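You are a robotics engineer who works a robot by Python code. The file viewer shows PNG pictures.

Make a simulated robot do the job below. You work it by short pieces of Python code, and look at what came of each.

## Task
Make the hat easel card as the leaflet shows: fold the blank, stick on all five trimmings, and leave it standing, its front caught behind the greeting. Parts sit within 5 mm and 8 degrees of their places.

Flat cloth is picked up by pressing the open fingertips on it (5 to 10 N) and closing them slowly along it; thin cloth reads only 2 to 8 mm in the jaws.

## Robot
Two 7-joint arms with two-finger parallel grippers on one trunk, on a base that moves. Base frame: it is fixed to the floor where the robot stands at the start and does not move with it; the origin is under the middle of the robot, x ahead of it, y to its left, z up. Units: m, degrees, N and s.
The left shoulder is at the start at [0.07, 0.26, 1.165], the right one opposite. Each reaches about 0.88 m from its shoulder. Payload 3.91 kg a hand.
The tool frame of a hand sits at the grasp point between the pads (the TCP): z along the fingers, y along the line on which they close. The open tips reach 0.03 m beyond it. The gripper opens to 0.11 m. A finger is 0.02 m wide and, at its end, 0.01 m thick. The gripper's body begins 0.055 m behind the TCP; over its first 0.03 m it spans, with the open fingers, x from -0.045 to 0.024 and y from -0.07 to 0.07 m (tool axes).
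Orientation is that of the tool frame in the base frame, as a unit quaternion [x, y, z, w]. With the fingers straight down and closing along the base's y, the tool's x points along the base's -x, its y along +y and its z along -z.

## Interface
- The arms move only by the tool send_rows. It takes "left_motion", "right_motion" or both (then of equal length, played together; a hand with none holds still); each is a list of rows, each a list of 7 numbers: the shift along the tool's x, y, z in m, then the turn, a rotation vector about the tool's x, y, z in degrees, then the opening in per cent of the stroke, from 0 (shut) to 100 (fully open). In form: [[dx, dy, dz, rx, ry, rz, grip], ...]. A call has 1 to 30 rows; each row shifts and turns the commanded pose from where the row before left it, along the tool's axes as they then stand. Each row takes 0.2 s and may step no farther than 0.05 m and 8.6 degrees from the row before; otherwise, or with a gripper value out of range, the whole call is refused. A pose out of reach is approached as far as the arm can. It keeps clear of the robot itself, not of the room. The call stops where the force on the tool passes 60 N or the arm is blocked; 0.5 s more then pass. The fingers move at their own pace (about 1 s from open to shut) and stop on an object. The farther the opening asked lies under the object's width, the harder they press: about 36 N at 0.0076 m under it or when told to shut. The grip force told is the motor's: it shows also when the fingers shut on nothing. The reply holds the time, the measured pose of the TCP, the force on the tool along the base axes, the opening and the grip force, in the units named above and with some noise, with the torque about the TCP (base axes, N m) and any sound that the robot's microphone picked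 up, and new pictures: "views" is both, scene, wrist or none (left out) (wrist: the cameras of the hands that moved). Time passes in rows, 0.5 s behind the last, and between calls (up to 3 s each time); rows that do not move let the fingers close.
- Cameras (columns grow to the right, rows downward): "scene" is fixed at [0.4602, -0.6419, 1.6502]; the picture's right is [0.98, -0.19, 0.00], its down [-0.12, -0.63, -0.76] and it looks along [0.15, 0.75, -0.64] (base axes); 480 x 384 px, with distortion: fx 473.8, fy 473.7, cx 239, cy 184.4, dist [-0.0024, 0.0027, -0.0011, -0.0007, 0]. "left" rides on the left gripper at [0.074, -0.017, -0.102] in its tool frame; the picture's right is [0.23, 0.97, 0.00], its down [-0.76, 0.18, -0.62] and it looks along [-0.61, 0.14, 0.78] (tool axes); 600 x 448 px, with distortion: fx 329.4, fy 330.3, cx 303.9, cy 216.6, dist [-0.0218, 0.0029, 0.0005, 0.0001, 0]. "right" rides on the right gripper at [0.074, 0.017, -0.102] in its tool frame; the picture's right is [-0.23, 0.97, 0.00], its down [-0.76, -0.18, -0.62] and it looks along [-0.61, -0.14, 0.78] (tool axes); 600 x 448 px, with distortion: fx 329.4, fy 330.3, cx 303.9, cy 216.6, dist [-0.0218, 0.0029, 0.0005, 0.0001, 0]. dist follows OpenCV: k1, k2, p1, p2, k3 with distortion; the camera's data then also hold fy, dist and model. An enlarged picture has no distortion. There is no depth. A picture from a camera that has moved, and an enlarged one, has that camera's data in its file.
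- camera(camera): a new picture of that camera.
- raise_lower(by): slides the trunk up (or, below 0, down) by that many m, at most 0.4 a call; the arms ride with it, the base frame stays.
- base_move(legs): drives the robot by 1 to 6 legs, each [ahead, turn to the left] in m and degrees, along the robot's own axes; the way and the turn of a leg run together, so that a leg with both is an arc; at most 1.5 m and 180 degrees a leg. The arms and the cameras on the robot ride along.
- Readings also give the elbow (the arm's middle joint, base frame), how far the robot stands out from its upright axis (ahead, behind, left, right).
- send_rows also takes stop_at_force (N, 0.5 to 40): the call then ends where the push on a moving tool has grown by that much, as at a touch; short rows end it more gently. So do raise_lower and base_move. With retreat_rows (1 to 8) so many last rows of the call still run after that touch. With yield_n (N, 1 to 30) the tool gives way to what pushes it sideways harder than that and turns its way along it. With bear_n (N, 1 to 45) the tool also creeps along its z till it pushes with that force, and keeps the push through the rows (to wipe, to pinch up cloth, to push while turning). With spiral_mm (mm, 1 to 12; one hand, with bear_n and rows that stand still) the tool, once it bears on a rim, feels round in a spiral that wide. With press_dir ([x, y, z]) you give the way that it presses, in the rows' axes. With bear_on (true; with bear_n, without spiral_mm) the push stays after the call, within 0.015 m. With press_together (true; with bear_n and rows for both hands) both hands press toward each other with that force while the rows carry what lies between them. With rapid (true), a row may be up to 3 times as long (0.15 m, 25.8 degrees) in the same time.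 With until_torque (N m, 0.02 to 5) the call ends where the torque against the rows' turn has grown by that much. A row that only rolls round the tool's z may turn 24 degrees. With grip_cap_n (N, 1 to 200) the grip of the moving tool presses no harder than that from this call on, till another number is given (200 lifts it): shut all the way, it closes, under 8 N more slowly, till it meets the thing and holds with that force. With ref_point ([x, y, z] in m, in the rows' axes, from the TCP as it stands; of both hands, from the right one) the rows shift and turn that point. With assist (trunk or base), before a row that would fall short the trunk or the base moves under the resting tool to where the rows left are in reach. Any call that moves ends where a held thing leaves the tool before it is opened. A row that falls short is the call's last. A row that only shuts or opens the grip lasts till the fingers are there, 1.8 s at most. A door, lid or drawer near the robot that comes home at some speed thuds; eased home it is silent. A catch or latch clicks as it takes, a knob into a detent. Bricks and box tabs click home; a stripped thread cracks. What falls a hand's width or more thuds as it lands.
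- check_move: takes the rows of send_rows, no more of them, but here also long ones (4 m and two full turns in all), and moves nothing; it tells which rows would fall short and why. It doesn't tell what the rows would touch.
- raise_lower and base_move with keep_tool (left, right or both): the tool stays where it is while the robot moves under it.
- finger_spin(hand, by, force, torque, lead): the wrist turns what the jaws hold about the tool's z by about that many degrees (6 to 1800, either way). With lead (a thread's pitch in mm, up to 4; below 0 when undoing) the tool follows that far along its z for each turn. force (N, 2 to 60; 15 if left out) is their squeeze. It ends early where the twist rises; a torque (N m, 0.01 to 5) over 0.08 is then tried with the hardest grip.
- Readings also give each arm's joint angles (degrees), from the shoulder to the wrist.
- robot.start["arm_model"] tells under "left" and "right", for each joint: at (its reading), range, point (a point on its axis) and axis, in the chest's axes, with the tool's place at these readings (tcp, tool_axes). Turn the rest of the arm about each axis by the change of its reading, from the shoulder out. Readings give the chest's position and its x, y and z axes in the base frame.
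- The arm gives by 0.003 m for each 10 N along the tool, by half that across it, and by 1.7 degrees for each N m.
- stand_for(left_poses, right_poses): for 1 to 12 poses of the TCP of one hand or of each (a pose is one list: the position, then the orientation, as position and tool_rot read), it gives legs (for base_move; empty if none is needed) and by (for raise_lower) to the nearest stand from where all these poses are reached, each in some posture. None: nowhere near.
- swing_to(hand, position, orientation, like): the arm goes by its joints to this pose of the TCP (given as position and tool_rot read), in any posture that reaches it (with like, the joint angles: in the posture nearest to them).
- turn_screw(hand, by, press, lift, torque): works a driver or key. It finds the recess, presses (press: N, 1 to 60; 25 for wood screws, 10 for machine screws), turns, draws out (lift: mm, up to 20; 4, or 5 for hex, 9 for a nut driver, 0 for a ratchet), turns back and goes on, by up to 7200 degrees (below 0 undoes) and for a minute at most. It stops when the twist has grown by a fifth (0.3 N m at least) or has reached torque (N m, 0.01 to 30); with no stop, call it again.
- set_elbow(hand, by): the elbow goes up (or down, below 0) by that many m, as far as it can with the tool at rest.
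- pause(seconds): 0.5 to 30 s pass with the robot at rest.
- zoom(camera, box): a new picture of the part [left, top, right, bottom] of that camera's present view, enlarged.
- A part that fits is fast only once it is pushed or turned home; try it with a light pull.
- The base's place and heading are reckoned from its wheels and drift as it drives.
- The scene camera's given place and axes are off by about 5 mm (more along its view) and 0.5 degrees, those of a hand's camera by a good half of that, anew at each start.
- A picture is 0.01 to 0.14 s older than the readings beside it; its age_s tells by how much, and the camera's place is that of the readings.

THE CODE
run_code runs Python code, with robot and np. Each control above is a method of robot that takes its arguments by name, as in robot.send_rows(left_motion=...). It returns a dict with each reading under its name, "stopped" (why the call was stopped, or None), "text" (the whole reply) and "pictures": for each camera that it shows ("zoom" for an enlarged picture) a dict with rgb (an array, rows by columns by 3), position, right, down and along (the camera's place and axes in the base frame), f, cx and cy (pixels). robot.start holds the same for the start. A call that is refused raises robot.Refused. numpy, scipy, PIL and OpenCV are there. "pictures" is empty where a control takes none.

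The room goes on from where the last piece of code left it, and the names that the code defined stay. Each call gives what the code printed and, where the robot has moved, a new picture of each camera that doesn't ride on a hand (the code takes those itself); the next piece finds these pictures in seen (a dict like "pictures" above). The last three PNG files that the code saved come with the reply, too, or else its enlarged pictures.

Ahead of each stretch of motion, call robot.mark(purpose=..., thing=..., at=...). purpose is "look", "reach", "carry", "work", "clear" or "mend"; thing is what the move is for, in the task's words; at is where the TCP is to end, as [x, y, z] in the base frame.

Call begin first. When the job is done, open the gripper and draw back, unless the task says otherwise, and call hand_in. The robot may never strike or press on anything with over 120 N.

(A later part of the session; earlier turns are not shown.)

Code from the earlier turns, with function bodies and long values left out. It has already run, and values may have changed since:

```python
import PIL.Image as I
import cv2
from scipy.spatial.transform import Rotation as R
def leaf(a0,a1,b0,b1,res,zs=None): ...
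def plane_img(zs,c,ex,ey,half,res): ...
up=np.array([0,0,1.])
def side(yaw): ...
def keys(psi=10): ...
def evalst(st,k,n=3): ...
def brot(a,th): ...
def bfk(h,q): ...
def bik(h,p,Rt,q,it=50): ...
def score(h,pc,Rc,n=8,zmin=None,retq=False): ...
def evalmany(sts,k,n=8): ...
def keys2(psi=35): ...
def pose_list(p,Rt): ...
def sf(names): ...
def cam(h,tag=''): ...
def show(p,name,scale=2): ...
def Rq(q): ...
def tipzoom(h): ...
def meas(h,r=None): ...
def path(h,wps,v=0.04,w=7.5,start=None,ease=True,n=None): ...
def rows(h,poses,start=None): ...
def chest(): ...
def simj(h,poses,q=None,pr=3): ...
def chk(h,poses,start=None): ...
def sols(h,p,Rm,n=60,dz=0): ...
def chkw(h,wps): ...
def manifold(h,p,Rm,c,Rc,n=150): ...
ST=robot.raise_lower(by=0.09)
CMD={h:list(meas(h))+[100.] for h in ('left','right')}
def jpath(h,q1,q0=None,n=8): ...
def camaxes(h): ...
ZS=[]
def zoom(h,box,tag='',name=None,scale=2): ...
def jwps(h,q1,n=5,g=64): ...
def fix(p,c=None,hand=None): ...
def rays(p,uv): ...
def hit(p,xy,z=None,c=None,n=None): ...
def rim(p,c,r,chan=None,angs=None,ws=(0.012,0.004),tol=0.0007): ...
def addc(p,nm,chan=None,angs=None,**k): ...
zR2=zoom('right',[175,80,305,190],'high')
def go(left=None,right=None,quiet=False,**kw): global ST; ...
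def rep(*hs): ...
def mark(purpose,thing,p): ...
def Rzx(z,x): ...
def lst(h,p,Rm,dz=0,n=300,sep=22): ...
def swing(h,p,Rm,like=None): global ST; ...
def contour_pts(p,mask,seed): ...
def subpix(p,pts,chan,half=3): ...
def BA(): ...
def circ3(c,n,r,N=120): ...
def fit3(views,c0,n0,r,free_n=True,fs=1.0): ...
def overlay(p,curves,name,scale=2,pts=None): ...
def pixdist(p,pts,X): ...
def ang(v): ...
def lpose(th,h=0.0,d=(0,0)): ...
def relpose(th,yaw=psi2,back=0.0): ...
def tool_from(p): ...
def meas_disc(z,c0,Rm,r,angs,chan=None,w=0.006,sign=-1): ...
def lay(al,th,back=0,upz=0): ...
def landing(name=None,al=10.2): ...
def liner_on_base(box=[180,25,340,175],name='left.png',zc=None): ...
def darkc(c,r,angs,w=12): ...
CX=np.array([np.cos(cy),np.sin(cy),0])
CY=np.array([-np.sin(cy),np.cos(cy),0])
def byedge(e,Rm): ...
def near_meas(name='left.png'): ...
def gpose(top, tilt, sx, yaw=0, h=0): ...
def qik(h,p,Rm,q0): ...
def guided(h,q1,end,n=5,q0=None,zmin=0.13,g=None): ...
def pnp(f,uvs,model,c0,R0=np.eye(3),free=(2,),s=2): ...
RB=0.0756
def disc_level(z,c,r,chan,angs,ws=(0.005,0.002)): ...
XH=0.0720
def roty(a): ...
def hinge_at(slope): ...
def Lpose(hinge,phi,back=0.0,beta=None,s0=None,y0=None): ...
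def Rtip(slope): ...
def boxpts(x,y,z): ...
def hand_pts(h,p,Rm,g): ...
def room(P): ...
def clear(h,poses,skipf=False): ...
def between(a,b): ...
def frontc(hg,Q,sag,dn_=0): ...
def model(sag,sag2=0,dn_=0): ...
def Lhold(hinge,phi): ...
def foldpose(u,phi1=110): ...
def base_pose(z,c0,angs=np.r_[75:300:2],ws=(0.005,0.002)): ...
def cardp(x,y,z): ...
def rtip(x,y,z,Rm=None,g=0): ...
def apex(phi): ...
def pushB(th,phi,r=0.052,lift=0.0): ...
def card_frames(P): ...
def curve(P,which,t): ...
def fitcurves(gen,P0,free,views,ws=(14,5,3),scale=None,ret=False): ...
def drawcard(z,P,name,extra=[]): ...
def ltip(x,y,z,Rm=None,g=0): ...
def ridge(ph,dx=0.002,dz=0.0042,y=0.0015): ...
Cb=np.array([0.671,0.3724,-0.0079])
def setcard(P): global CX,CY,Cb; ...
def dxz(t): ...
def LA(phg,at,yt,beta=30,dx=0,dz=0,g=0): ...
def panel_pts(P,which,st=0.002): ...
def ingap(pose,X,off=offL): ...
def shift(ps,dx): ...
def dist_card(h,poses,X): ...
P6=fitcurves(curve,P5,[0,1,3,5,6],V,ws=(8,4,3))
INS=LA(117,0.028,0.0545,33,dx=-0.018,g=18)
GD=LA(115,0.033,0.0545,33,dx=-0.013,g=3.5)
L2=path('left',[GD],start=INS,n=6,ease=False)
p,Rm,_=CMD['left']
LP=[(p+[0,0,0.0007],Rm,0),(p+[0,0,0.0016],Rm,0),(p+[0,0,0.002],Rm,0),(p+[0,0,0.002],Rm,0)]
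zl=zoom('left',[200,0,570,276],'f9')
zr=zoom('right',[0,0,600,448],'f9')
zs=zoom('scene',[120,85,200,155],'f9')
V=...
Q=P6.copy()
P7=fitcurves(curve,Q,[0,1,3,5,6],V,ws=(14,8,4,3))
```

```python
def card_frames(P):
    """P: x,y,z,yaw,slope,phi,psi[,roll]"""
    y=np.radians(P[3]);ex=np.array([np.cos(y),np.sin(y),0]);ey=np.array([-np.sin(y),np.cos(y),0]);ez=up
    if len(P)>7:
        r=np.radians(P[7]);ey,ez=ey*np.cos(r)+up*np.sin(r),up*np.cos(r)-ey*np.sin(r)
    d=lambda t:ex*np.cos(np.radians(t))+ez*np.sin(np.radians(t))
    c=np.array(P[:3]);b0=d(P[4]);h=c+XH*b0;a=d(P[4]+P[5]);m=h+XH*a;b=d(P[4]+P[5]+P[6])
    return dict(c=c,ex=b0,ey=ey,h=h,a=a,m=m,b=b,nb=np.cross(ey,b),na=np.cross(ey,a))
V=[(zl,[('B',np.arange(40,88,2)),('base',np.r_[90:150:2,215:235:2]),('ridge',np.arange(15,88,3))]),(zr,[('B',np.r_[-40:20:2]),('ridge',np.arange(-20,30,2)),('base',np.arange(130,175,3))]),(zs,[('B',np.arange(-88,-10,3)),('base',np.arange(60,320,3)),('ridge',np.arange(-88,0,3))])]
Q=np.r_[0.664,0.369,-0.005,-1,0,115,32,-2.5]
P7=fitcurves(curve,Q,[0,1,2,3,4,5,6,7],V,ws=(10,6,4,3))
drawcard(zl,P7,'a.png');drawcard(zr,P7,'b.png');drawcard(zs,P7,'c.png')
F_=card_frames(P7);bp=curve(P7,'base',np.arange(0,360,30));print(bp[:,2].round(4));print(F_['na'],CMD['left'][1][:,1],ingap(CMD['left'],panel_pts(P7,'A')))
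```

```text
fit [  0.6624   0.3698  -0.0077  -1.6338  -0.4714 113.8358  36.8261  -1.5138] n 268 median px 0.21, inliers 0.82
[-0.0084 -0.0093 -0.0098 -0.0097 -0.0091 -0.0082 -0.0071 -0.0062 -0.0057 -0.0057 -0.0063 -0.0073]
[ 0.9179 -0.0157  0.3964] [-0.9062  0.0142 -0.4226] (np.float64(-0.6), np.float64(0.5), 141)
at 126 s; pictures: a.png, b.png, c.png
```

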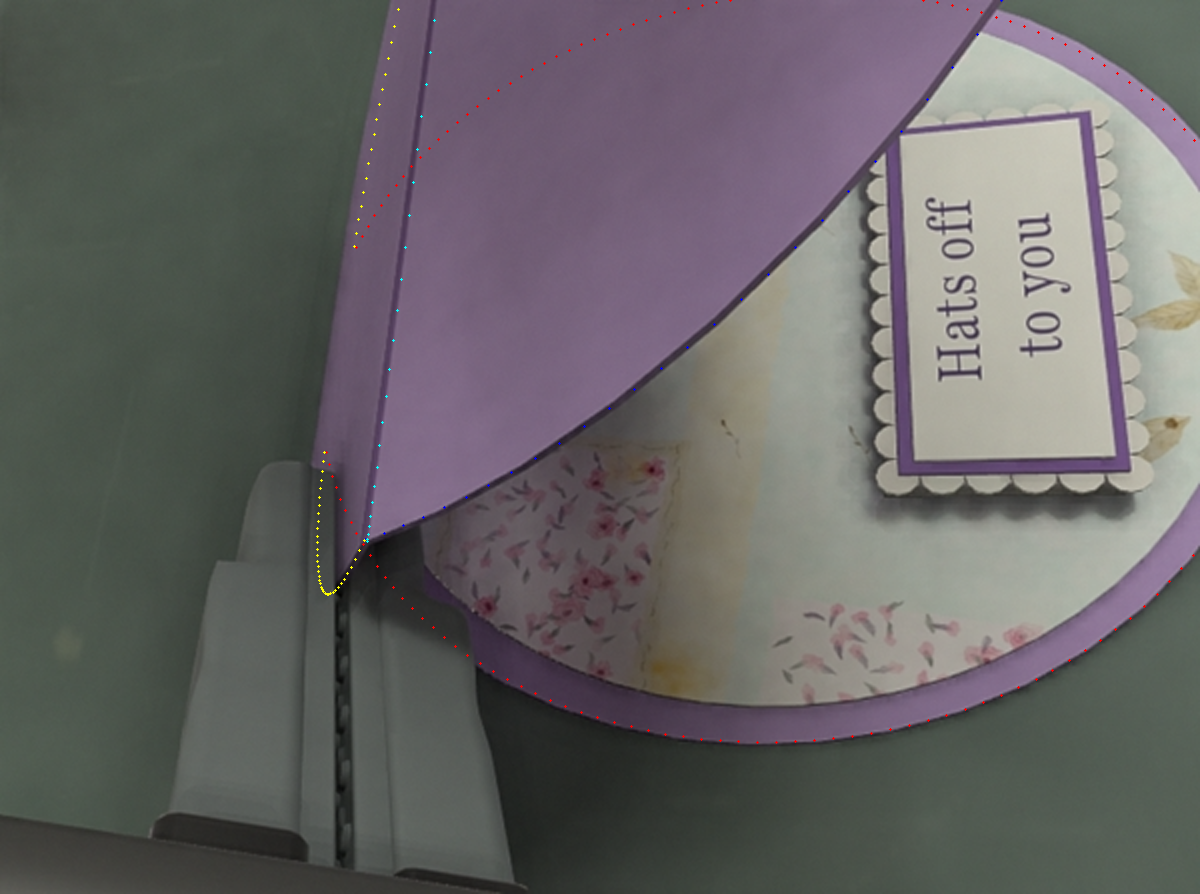

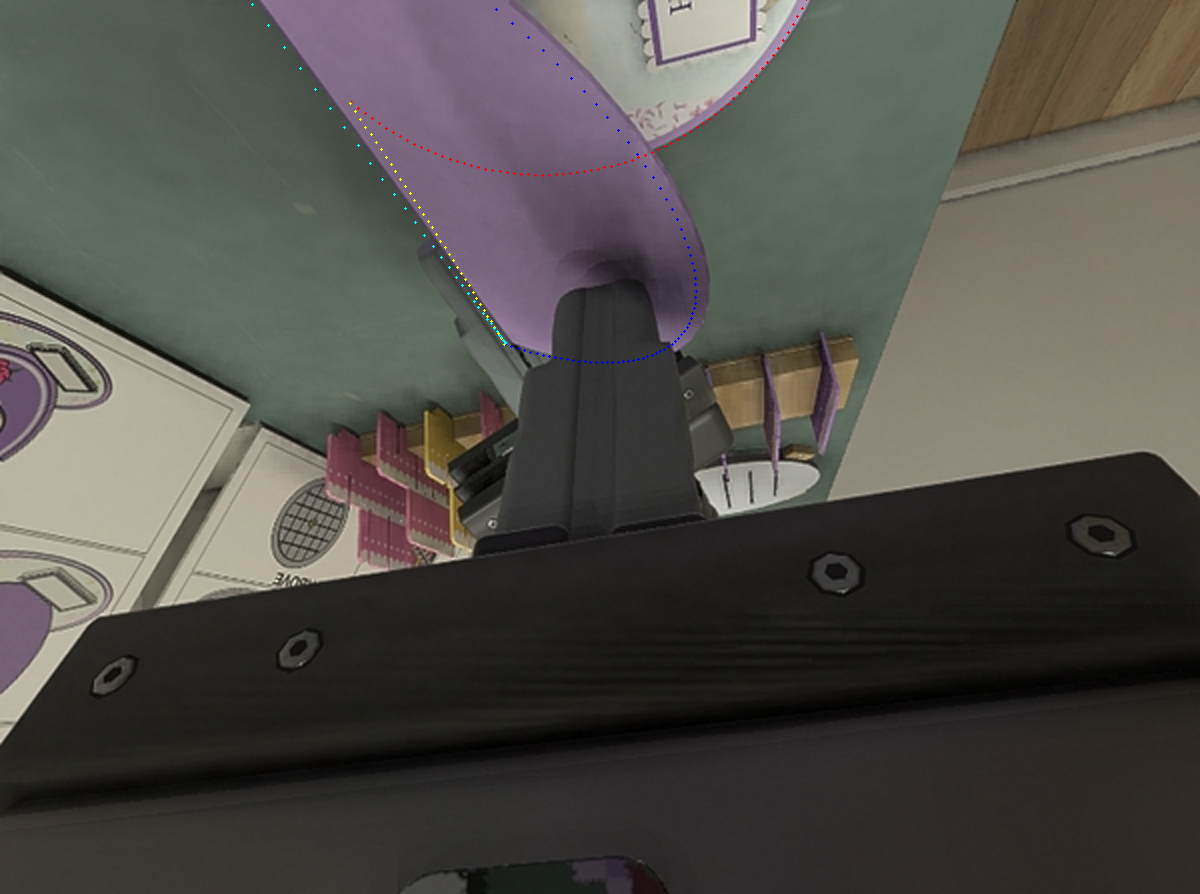

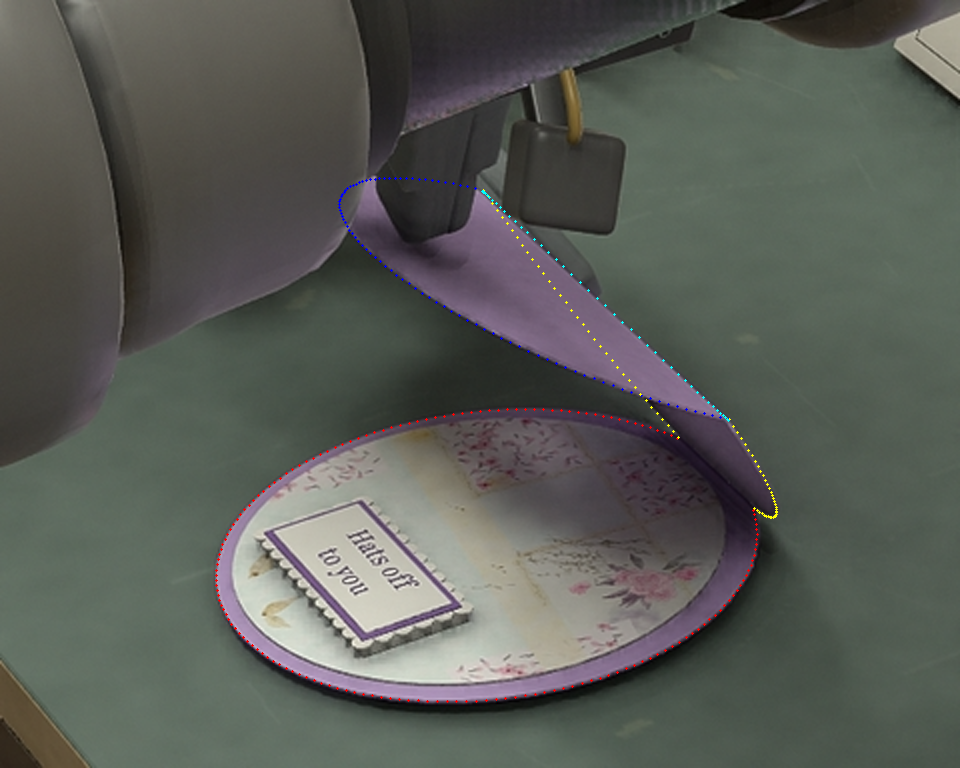

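```python
setcard(P7);Cb[1]-=0.0003
p,Rm,_=CMD['left'];piv=cardp(0.03,0.07,0);Rr=R.from_rotvec(np.radians(1.5)*CX).as_matrix()
LF=(piv+Rr@(p-piv),Rr@Rm,0)
Q=np.r_[Cb[:2],-0.0085,-1.6,0,114,122];print(ingap(LF,panel_pts(Q,'B')),clear('left',[LF]),LF[0]-p)
ths=[152,157,164,172,180,188,196,204,211,218,224,229,233,235,235]
RP=[pushB(t,114,lift=0.0) for t in ths]
print(CMD['right'][0],RP[0][0],between(LF,RP[-1]),clear('right',RP))
LP=path('left',[LF],n=3)
mark('work','fold the blank: middle crease, tip behind the greeting',RP[-1][0])
go(left=LP,right=RP,stop_at_force=6)
zl=zoom('left',[200,0,570,276],'g1');zr=zoom('right',[0,0,600,448],'g1');zs=zoom('scene',[120,85,200,155],'g1')
Q[6]=121
drawcard(zl,Q,'a.png');drawcard(zr,Q,'b.png');drawcard(zs,Q,'c.png')
```

```text
(np.float64(19.4), np.float64(34.6), 30) {'f-table': (19, 0), 'h-table': (26, 0), 'h-rack': (28, 0), 'w-rack': (25, 0)} [-0.     -0.0012  0.0003]
[0.6617 0.3705 0.1203] [0.6635 0.3689 0.1161] 41 {'f-table': (24, 13)}
left p [0.7157 0.4489 0.0377] err mm [ 0.  -0.2 -0.2] deg [ 0.2  0.1 -0.2] F [ 0.9 -0.3 -1.1] gap 0.0003 grip 36.1 
   q [76.3, 45.6, -119.3, 86.6, -2.8, 29.4, -150.6] elbow [0.48 0.74 0.34]
right p [0.6654 0.3698 0.0488] err mm [0.6 0.9 1.8] deg [-0.   0.  -0.1] F [-0.7 -0.4  1.6] gap 0.0 grip 28.1 
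   q [79.8, -0.5, -105.1, 84.4, -43.8, -8.9, 88.4] elbow [0.66 0.01 0.35]
["left joints allow a turn about the tool's z of: [30.0, -360.0]", "right joints allow a turn about the tool's z of: [110.0, -280.0]"]
at 130 s; pictures: scene, a.png, b.png, c.png
```

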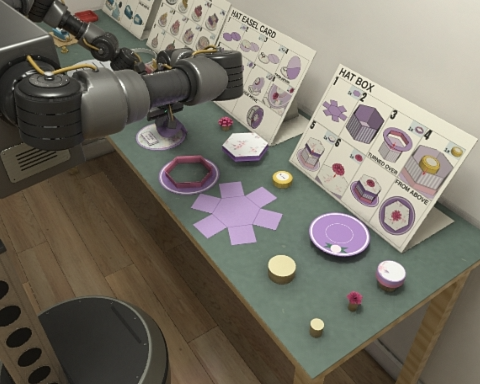

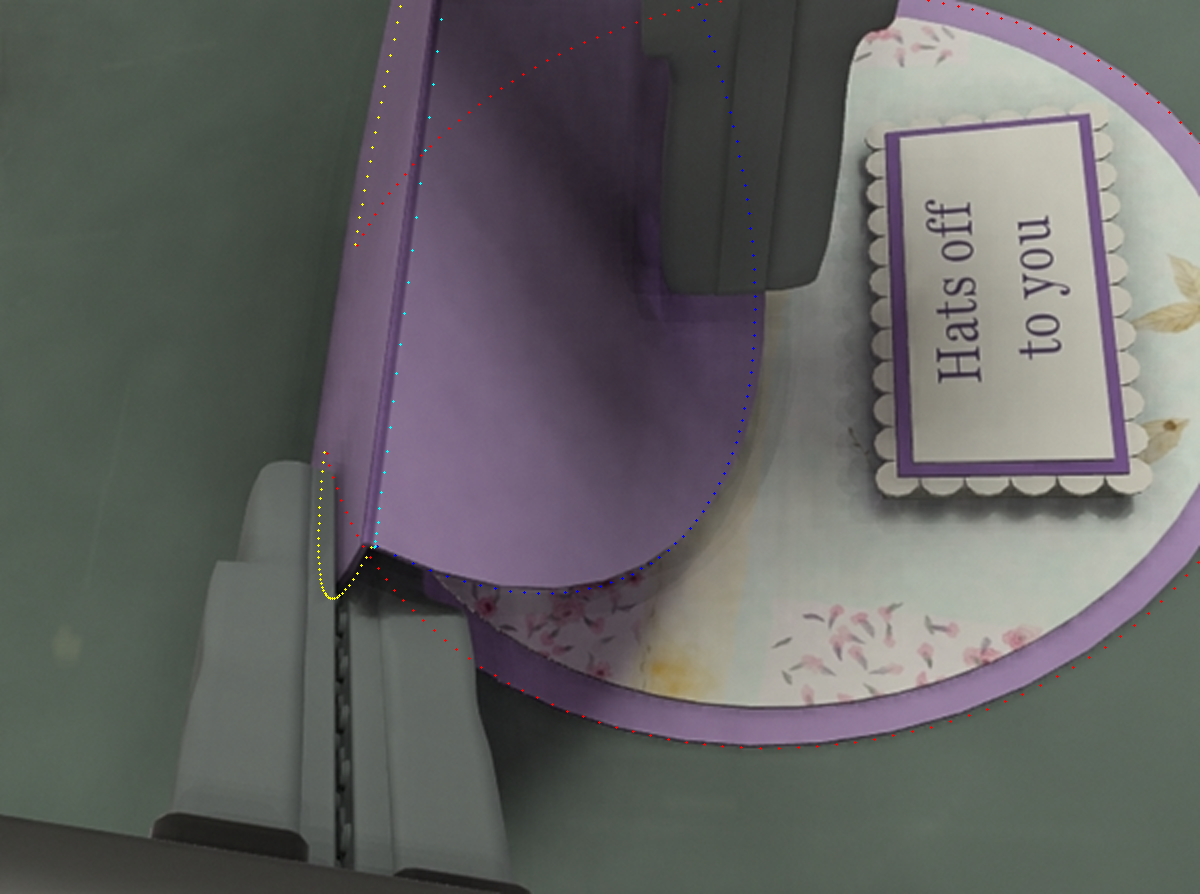

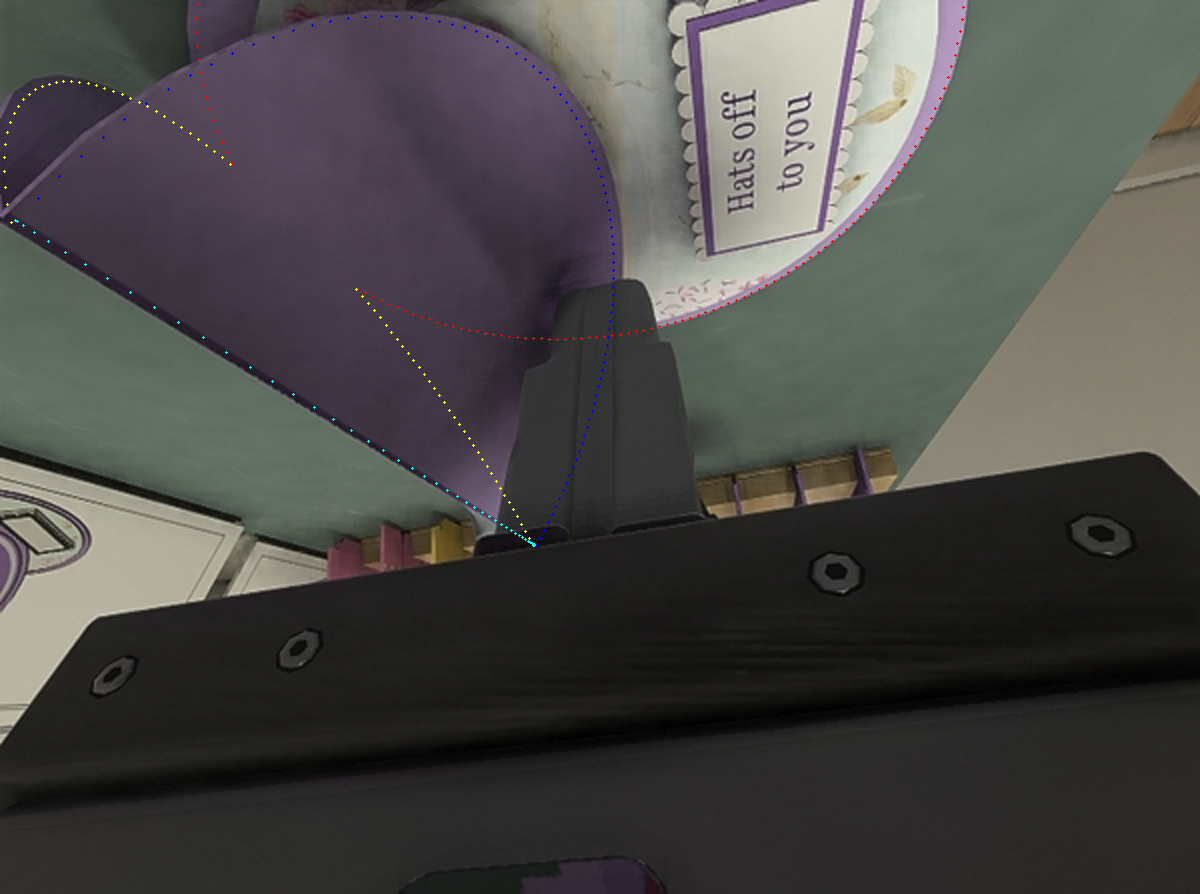

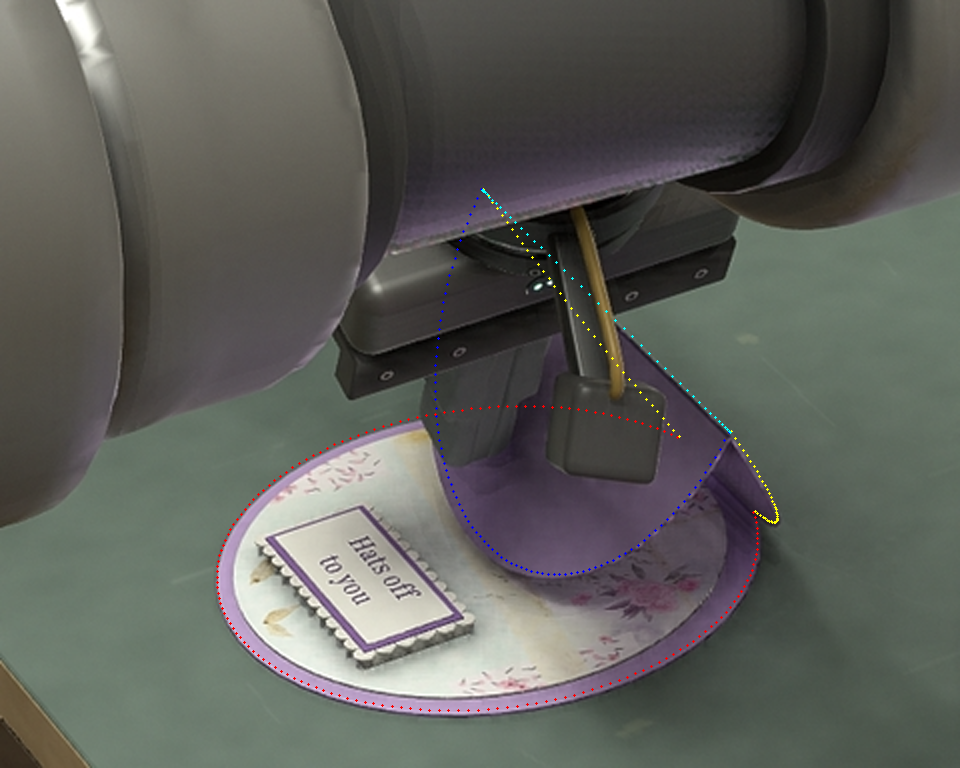

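```python
p,Rm,_=CMD['left'];piv=cardp(XH+0.001,0,0)
def rotL(dph):
    Rr=R.from_rotvec(-np.radians(dph)*CY).as_matrix();return piv+Rr@(p-piv),Rr@Rm,0
print(rotL(8)[1][:,1], clear('left',[rotL(8)]))
ds=[0.8,2.2,4,5.8,7.2,8];LP=[rotL(x) for x in ds]
RP=[pushB(235-0.37*x,114+x) for x in ds]
pe,Re,_=LP[-1]
LP+=[(pe,Re,11)]*3;LP+=path('left',[(pe-0.052*Re[:,2],Re,11)],start=LP[-1],n=5)
print(clear('left',LP),between(LP[5],RP[-1]))
mark('work','fold the blank: set the tip down behind the greeting',LP[5][0])
go(left=LP[:6],right=RP,stop_at_force=6)
mark('clear','blank: left hand lets go',LP[-1][0])
if not ST['stopped']: go(left=LP[6:])
zl=zoom('left',[200,0,570,276],'g2');zr=zoom('right',[0,0,600,448],'g2');zs=zoom('scene',[120,85,200,155],'g2')
Q[5]=122.5;Q[6]=109
drawcard(zl,Q,'a.png');drawcard(zr,Q,'b.png');drawcard(zs,Q,'c.png')
```

```text
[-0.8382  0.0234 -0.5448] {'f-table': (15, 0), 'h-table': (13, 0), 'h-rack': (23, 0)}
{'f-table': (12, 6), 'h-table': (13, 5), 'h-rack': (20, 12), 'w-rack': (25, 0)} 46
left p [0.7112 0.4489 0.0353] err mm [ 1.7 -0.3  0.9] deg [-0.1  0.1  0.2] F [0.2 0.1 0.2] gap 0.0003 grip 36.4 
   q [73.7, 47.6, -119.0, 89.0, 2.6, 25.9, -157.5] elbow [0.46 0.74 0.33]
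right p [0.6555 0.3699 0.0445] err mm [1.3 0.7 0.1] deg [-0.   0.  -0.1] F [-0.5 -0.4 -0.5] gap 0.0 grip 28.0 
   q [79.2, -0.5, -105.1, 86.1, -43.9, -10.7, 89.2] elbow [0.66 0.01 0.34]
["left joints allow a turn about the tool's z of: [20.0, -360.0]", "right joints allow a turn about the tool's z of: [110.0, -290.0]"]
left p [0.6944 0.4921 0.0587] err mm [-0.2 -0.3 -0.5] deg [-0.1  0.2 -0.1] F [ 0.2 -0.2  0.4] gap 0.0124 grip 0.1 
   q [77.2, 53.9, -119.9, 91.9, 0.2, 29.7, -158.7] elbow [0.43 0.77 0.35]
["left joints allow a turn about the tool's z of: [20.0, -360.0]"]
at 134 s; pictures: scene, a.png, b.png, c.png
```

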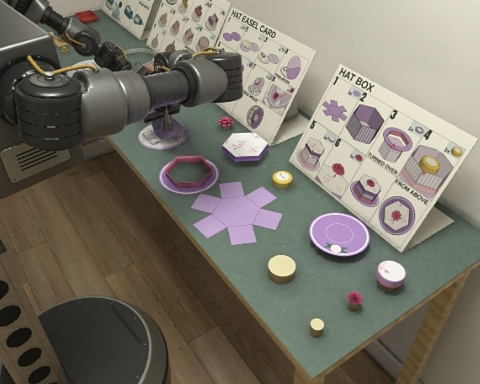

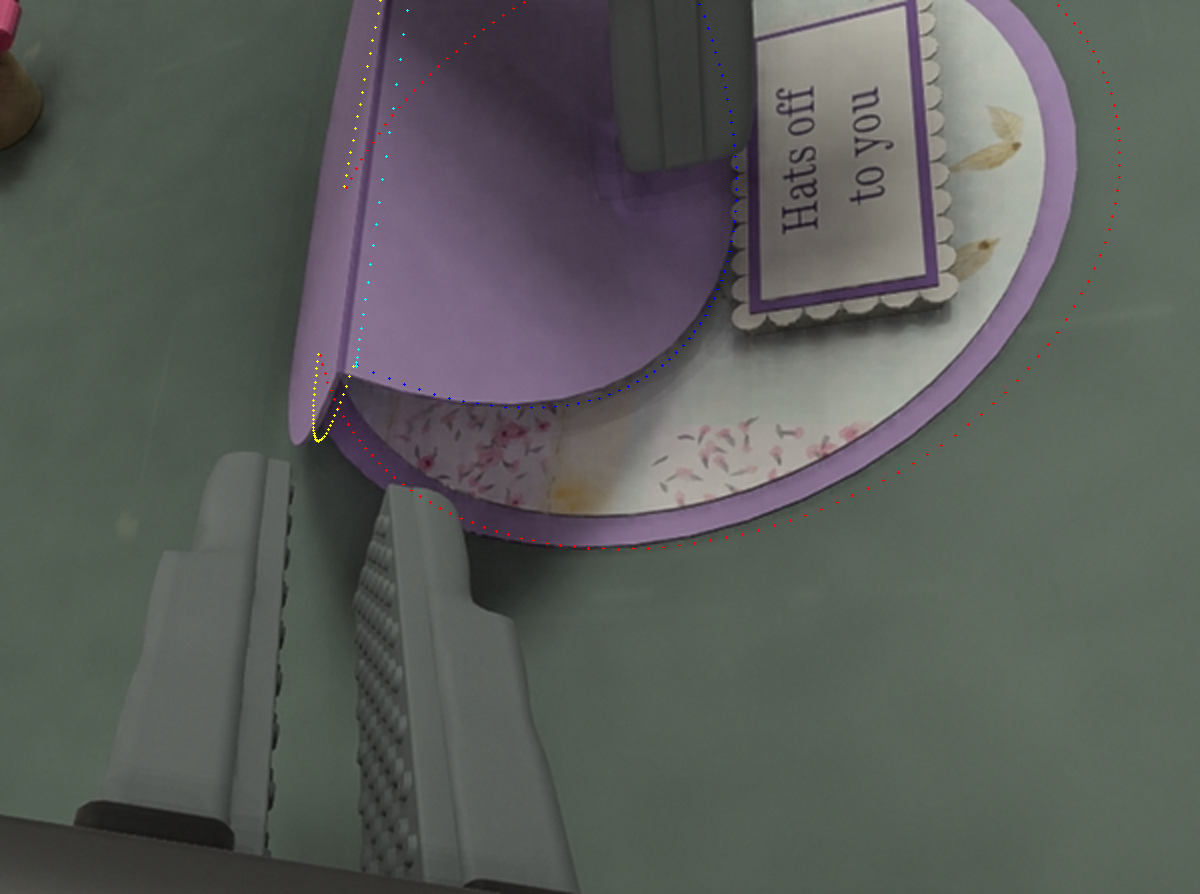

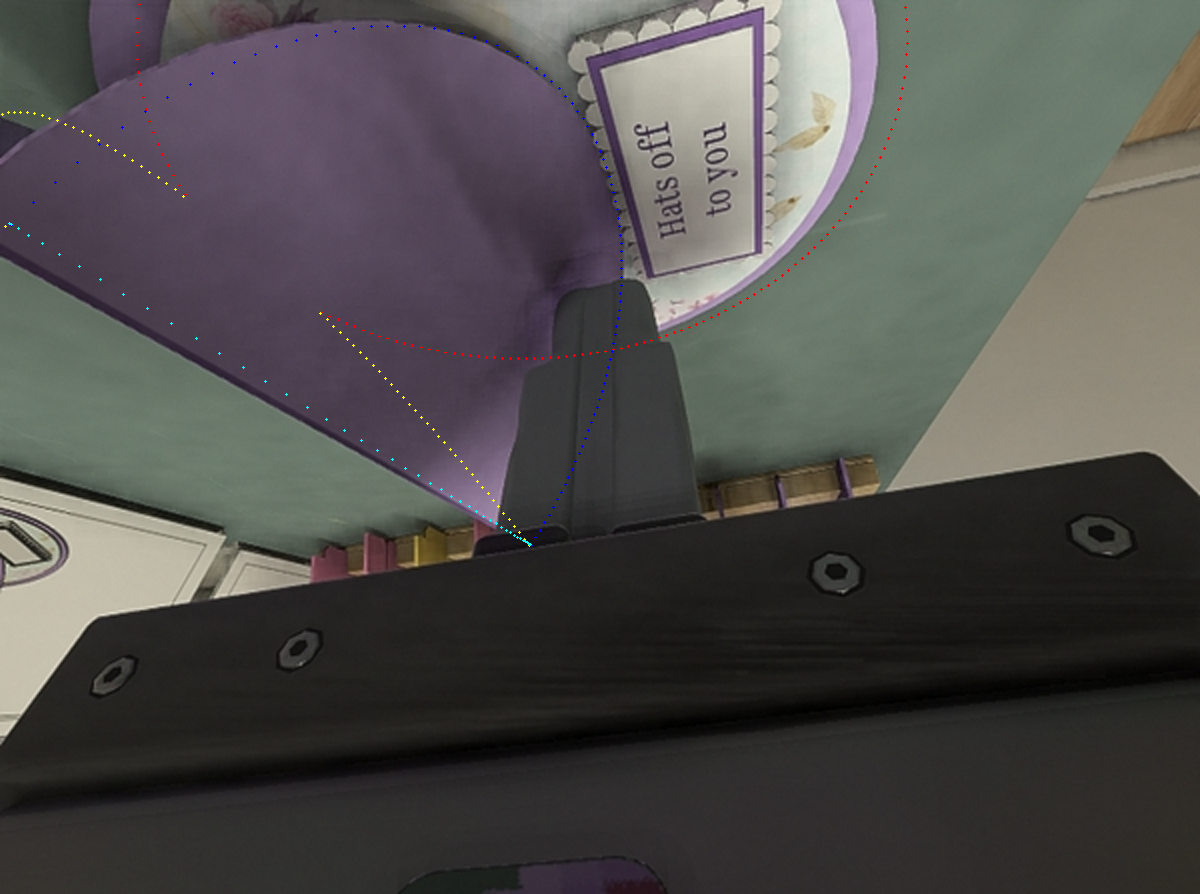

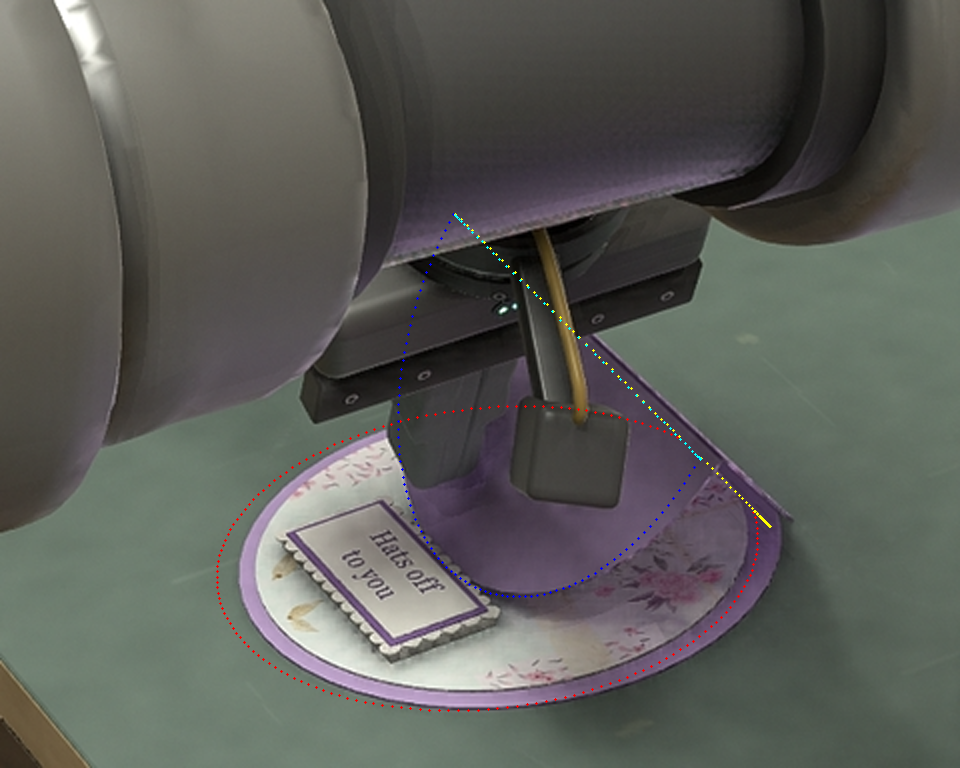

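```python
TV=np.asarray(leaf(0.255,0.34,-0.002,0.078,0.00008)).astype('uint8');I.fromarray(TV).save('tv.png')
V=[(zl,[('B',np.arange(25,88,2)),('base',np.r_[80:200:2]),('ridge',np.arange(15,88,3)),('A',np.arange(25,88,3))]),(zr,[('B',np.r_[-60:-20:2]),('ridge',np.arange(-20,30,2)),('base',np.arange(130,185,3))]),(zs,[('B',np.arange(-88,-25,3)),('base',np.arange(130,320,3)),('ridge',np.arange(-88,-20,3))])]
Q=np.r_[0.6695,0.3695,-0.0085,-0.5,0,126,103]
P8=fitcurves(curve,Q,[0,1,3,5,6],V,ws=(10,6,4,3))
drawcard(zl,P8,'a.png')
F_=card_frames(P8);print('tip',(F_['m']+RB*F_['b']-F_['c']))
```

```text
fit [  0.6685   0.368   -0.0085  -0.0273   0.     124.2299 103.6558] n 309 median px 0.40, inliers 0.79
tip [-0.0192  0.      0.0034]
at 134 s; pictures: tv.png, a.png
```

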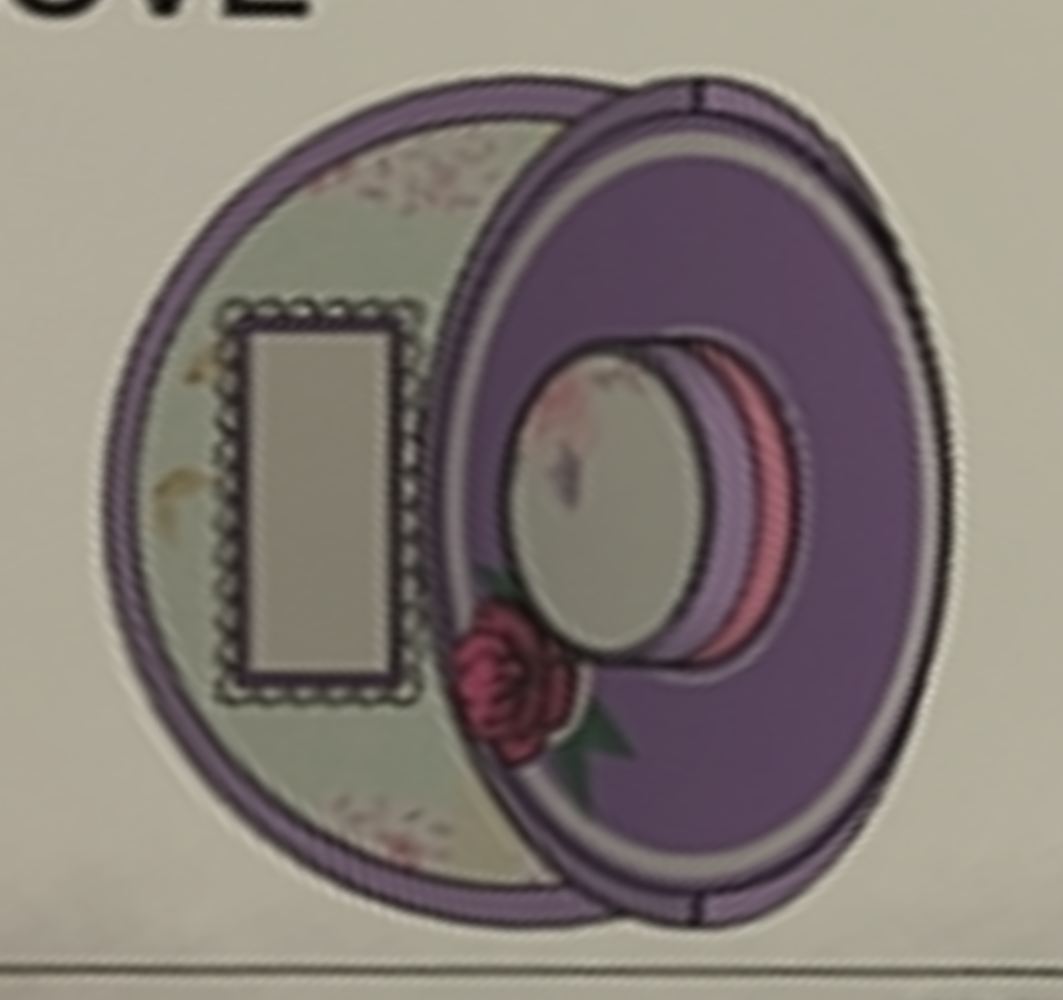

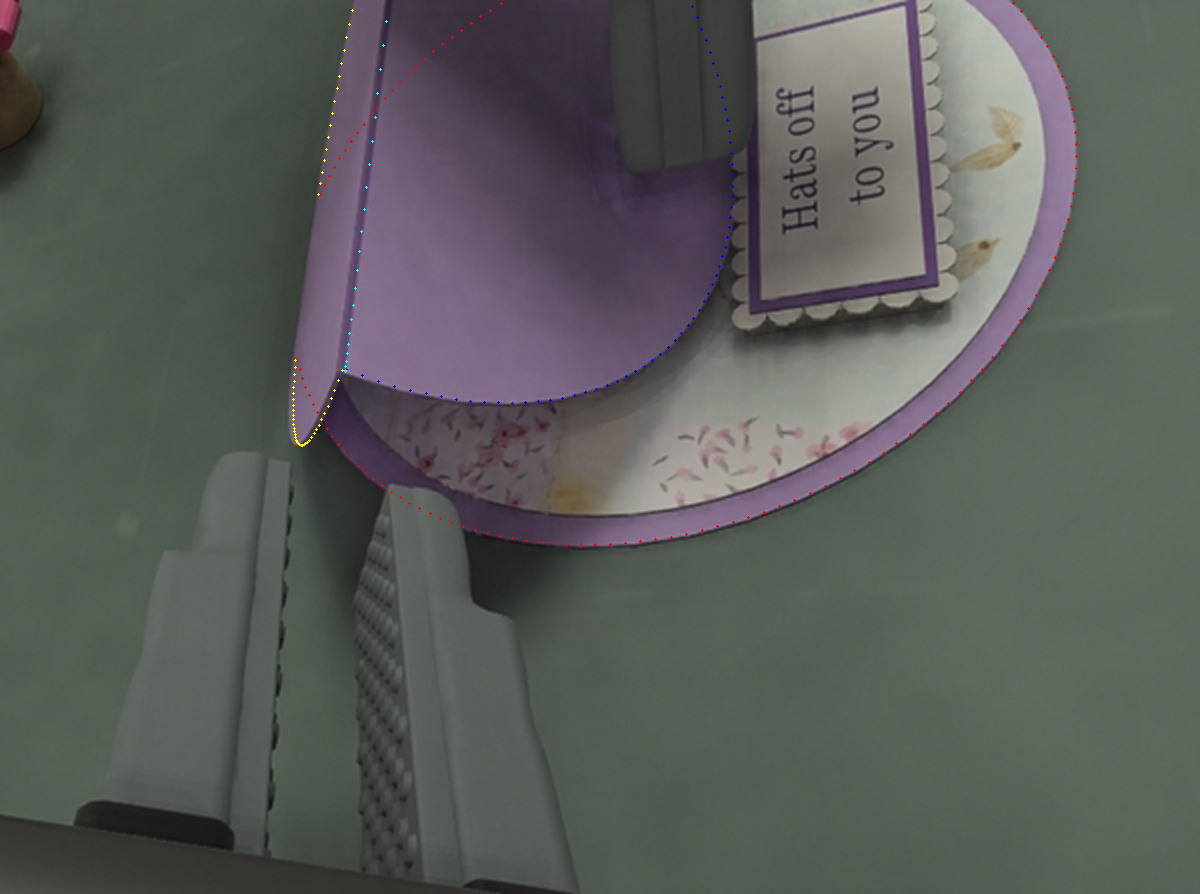

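```python
res=0.0002;a=np.arange(-0.08,0.08,res)+res/2
U,Vv=np.meshgrid(-a,-a)   # U: left (Y), Vv: up the slope
sc=420.9/0.0756
mx=(692.5+Vv*0.66*sc).astype('float32');my=(502.5-U*sc).astype('float32')
LB=cv2.remap(TV,mx,my,cv2.INTER_CUBIC)
BC=np.array([0.8001,-0.2683,0.0197])
zb=zoom('scene',[300,200,380,270],'brim');zc=zoom('scene',[365,250,420,300],'crown');zro=zoom('scene',[335,280,375,315],'rose')
RBm=np.asarray(plane_img([zb],BC,[0,-1,0],[1,0,0],(0.08,0.08),res)).astype('uint8')
RB2=np.asarray(plane_img([zR2],BC,[0,-1,0],[1,0,0],(0.08,0.08),res)).astype('uint8')
def grid(im):
    im=im.copy()
    for k in range(0,800,50): im[k,:]=(im[k,:]*0.6+100).astype('uint8');im[:,k]=(im[:,k]*0.6+100).astype('uint8')
    return im
I.fromarray(np.hstack([grid(LB),grid(RBm)])).save('a.png');I.fromarray(grid(RB2)).save('b.png')
```

```text
at 134 s; pictures: a.png, b.png
```

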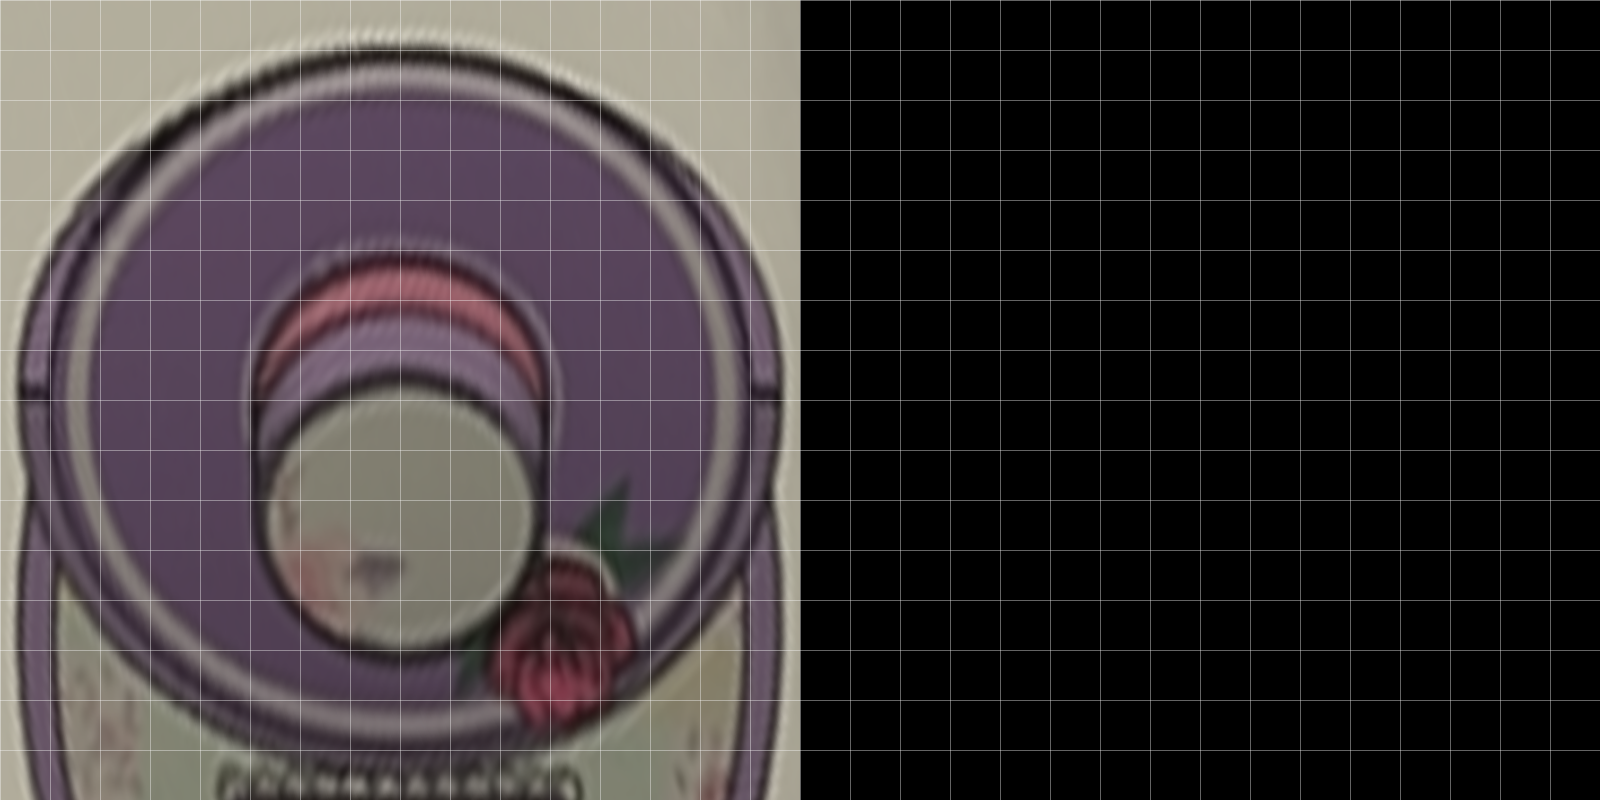

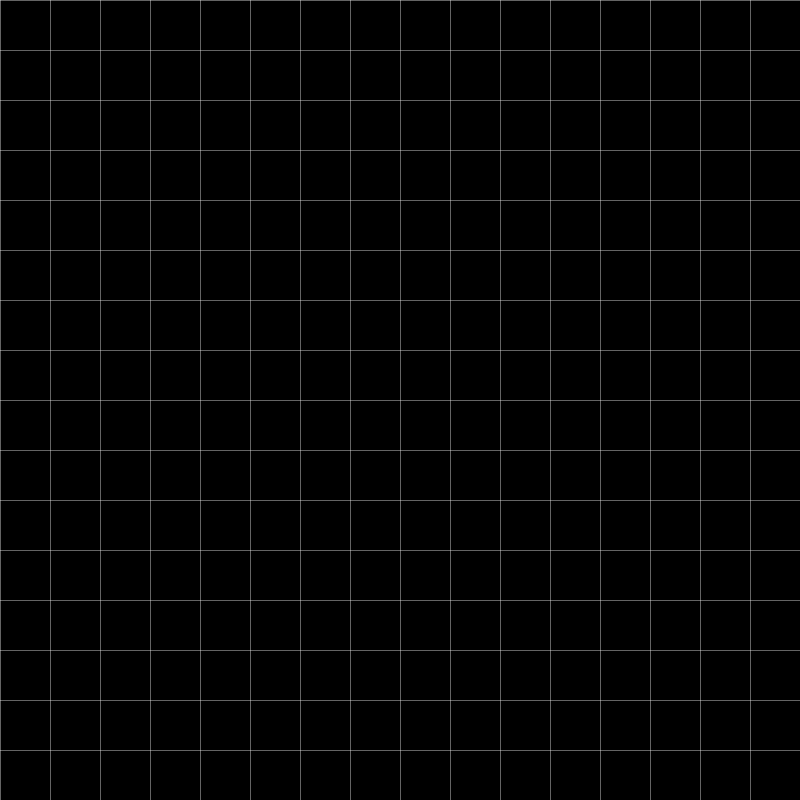

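```python
def flat(z,c,half,res,ex=(0,-1,0),ey=(1,0,0)): return np.asarray(plane_img([fix(z)],c,ex,ey,(half,half),res)).astype('uint8')
RBm=flat(zb,BC,0.08,res);RB2=flat(zR2,BC,0.08,res)
I.fromarray(np.hstack([grid(RB2),grid(RBm)])).save('a.png')
show(zc,'b.png',1.6);show(zro,'c.png',1.6)
print([(i,z['hand'],z['tag']) for i,z in enumerate(ZS) if z['hand']=='right'][:40])
```

```text
[(1, 'right', 'high'), (2, 'right', 'high'), (3, 'right', 'preliner'), (5, 'right', 'atliner'), (9, 'right', 'liner'), (11, 'right', 'lay'), (20, 'right', 'greet'), (21, 'right', 'greet'), (22, 'right', 'rose'), (23, 'right', 'brimpost'), (24, 'right', 'greet'), (25, 'right', 'greet'), (26, 'right', 'greet'), (27, 'right', 'greetplace'), (28, 'right', 'greetplace'), (29, 'right', 'pull'), (34, 'right', 'edge'), (36, 'right', 'edge'), (37, 'right', 'edge'), (39, 'right', 'fallen'), (42, 'right', 'fallen'), (43, 'right', 'regrip'), (46, 'right', 'fallen'), (47, 'right', 'regrip'), (48, 'right', 'regrip'), (49, 'right', 'greetplace'), (50, 'right', 'greet'), (53, 'right', 'leaf'), (54, 'right', 'leaf'), (60, 'right', 'f1'), (63, 'right', 'f2'), (65, 'right', 'f3'), (70, 'right', 'f4'), (73, 'right', 'f5'), (76, 'right', 'f6'), (78, 'right', 'f7'), (80, 'right', 'f8'), (83, 'right', 'f9'), (86, 'right', 'g1'), (89, 'right', 'g2')]
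at 134 s; pictures: a.png, b.png, c.png
```

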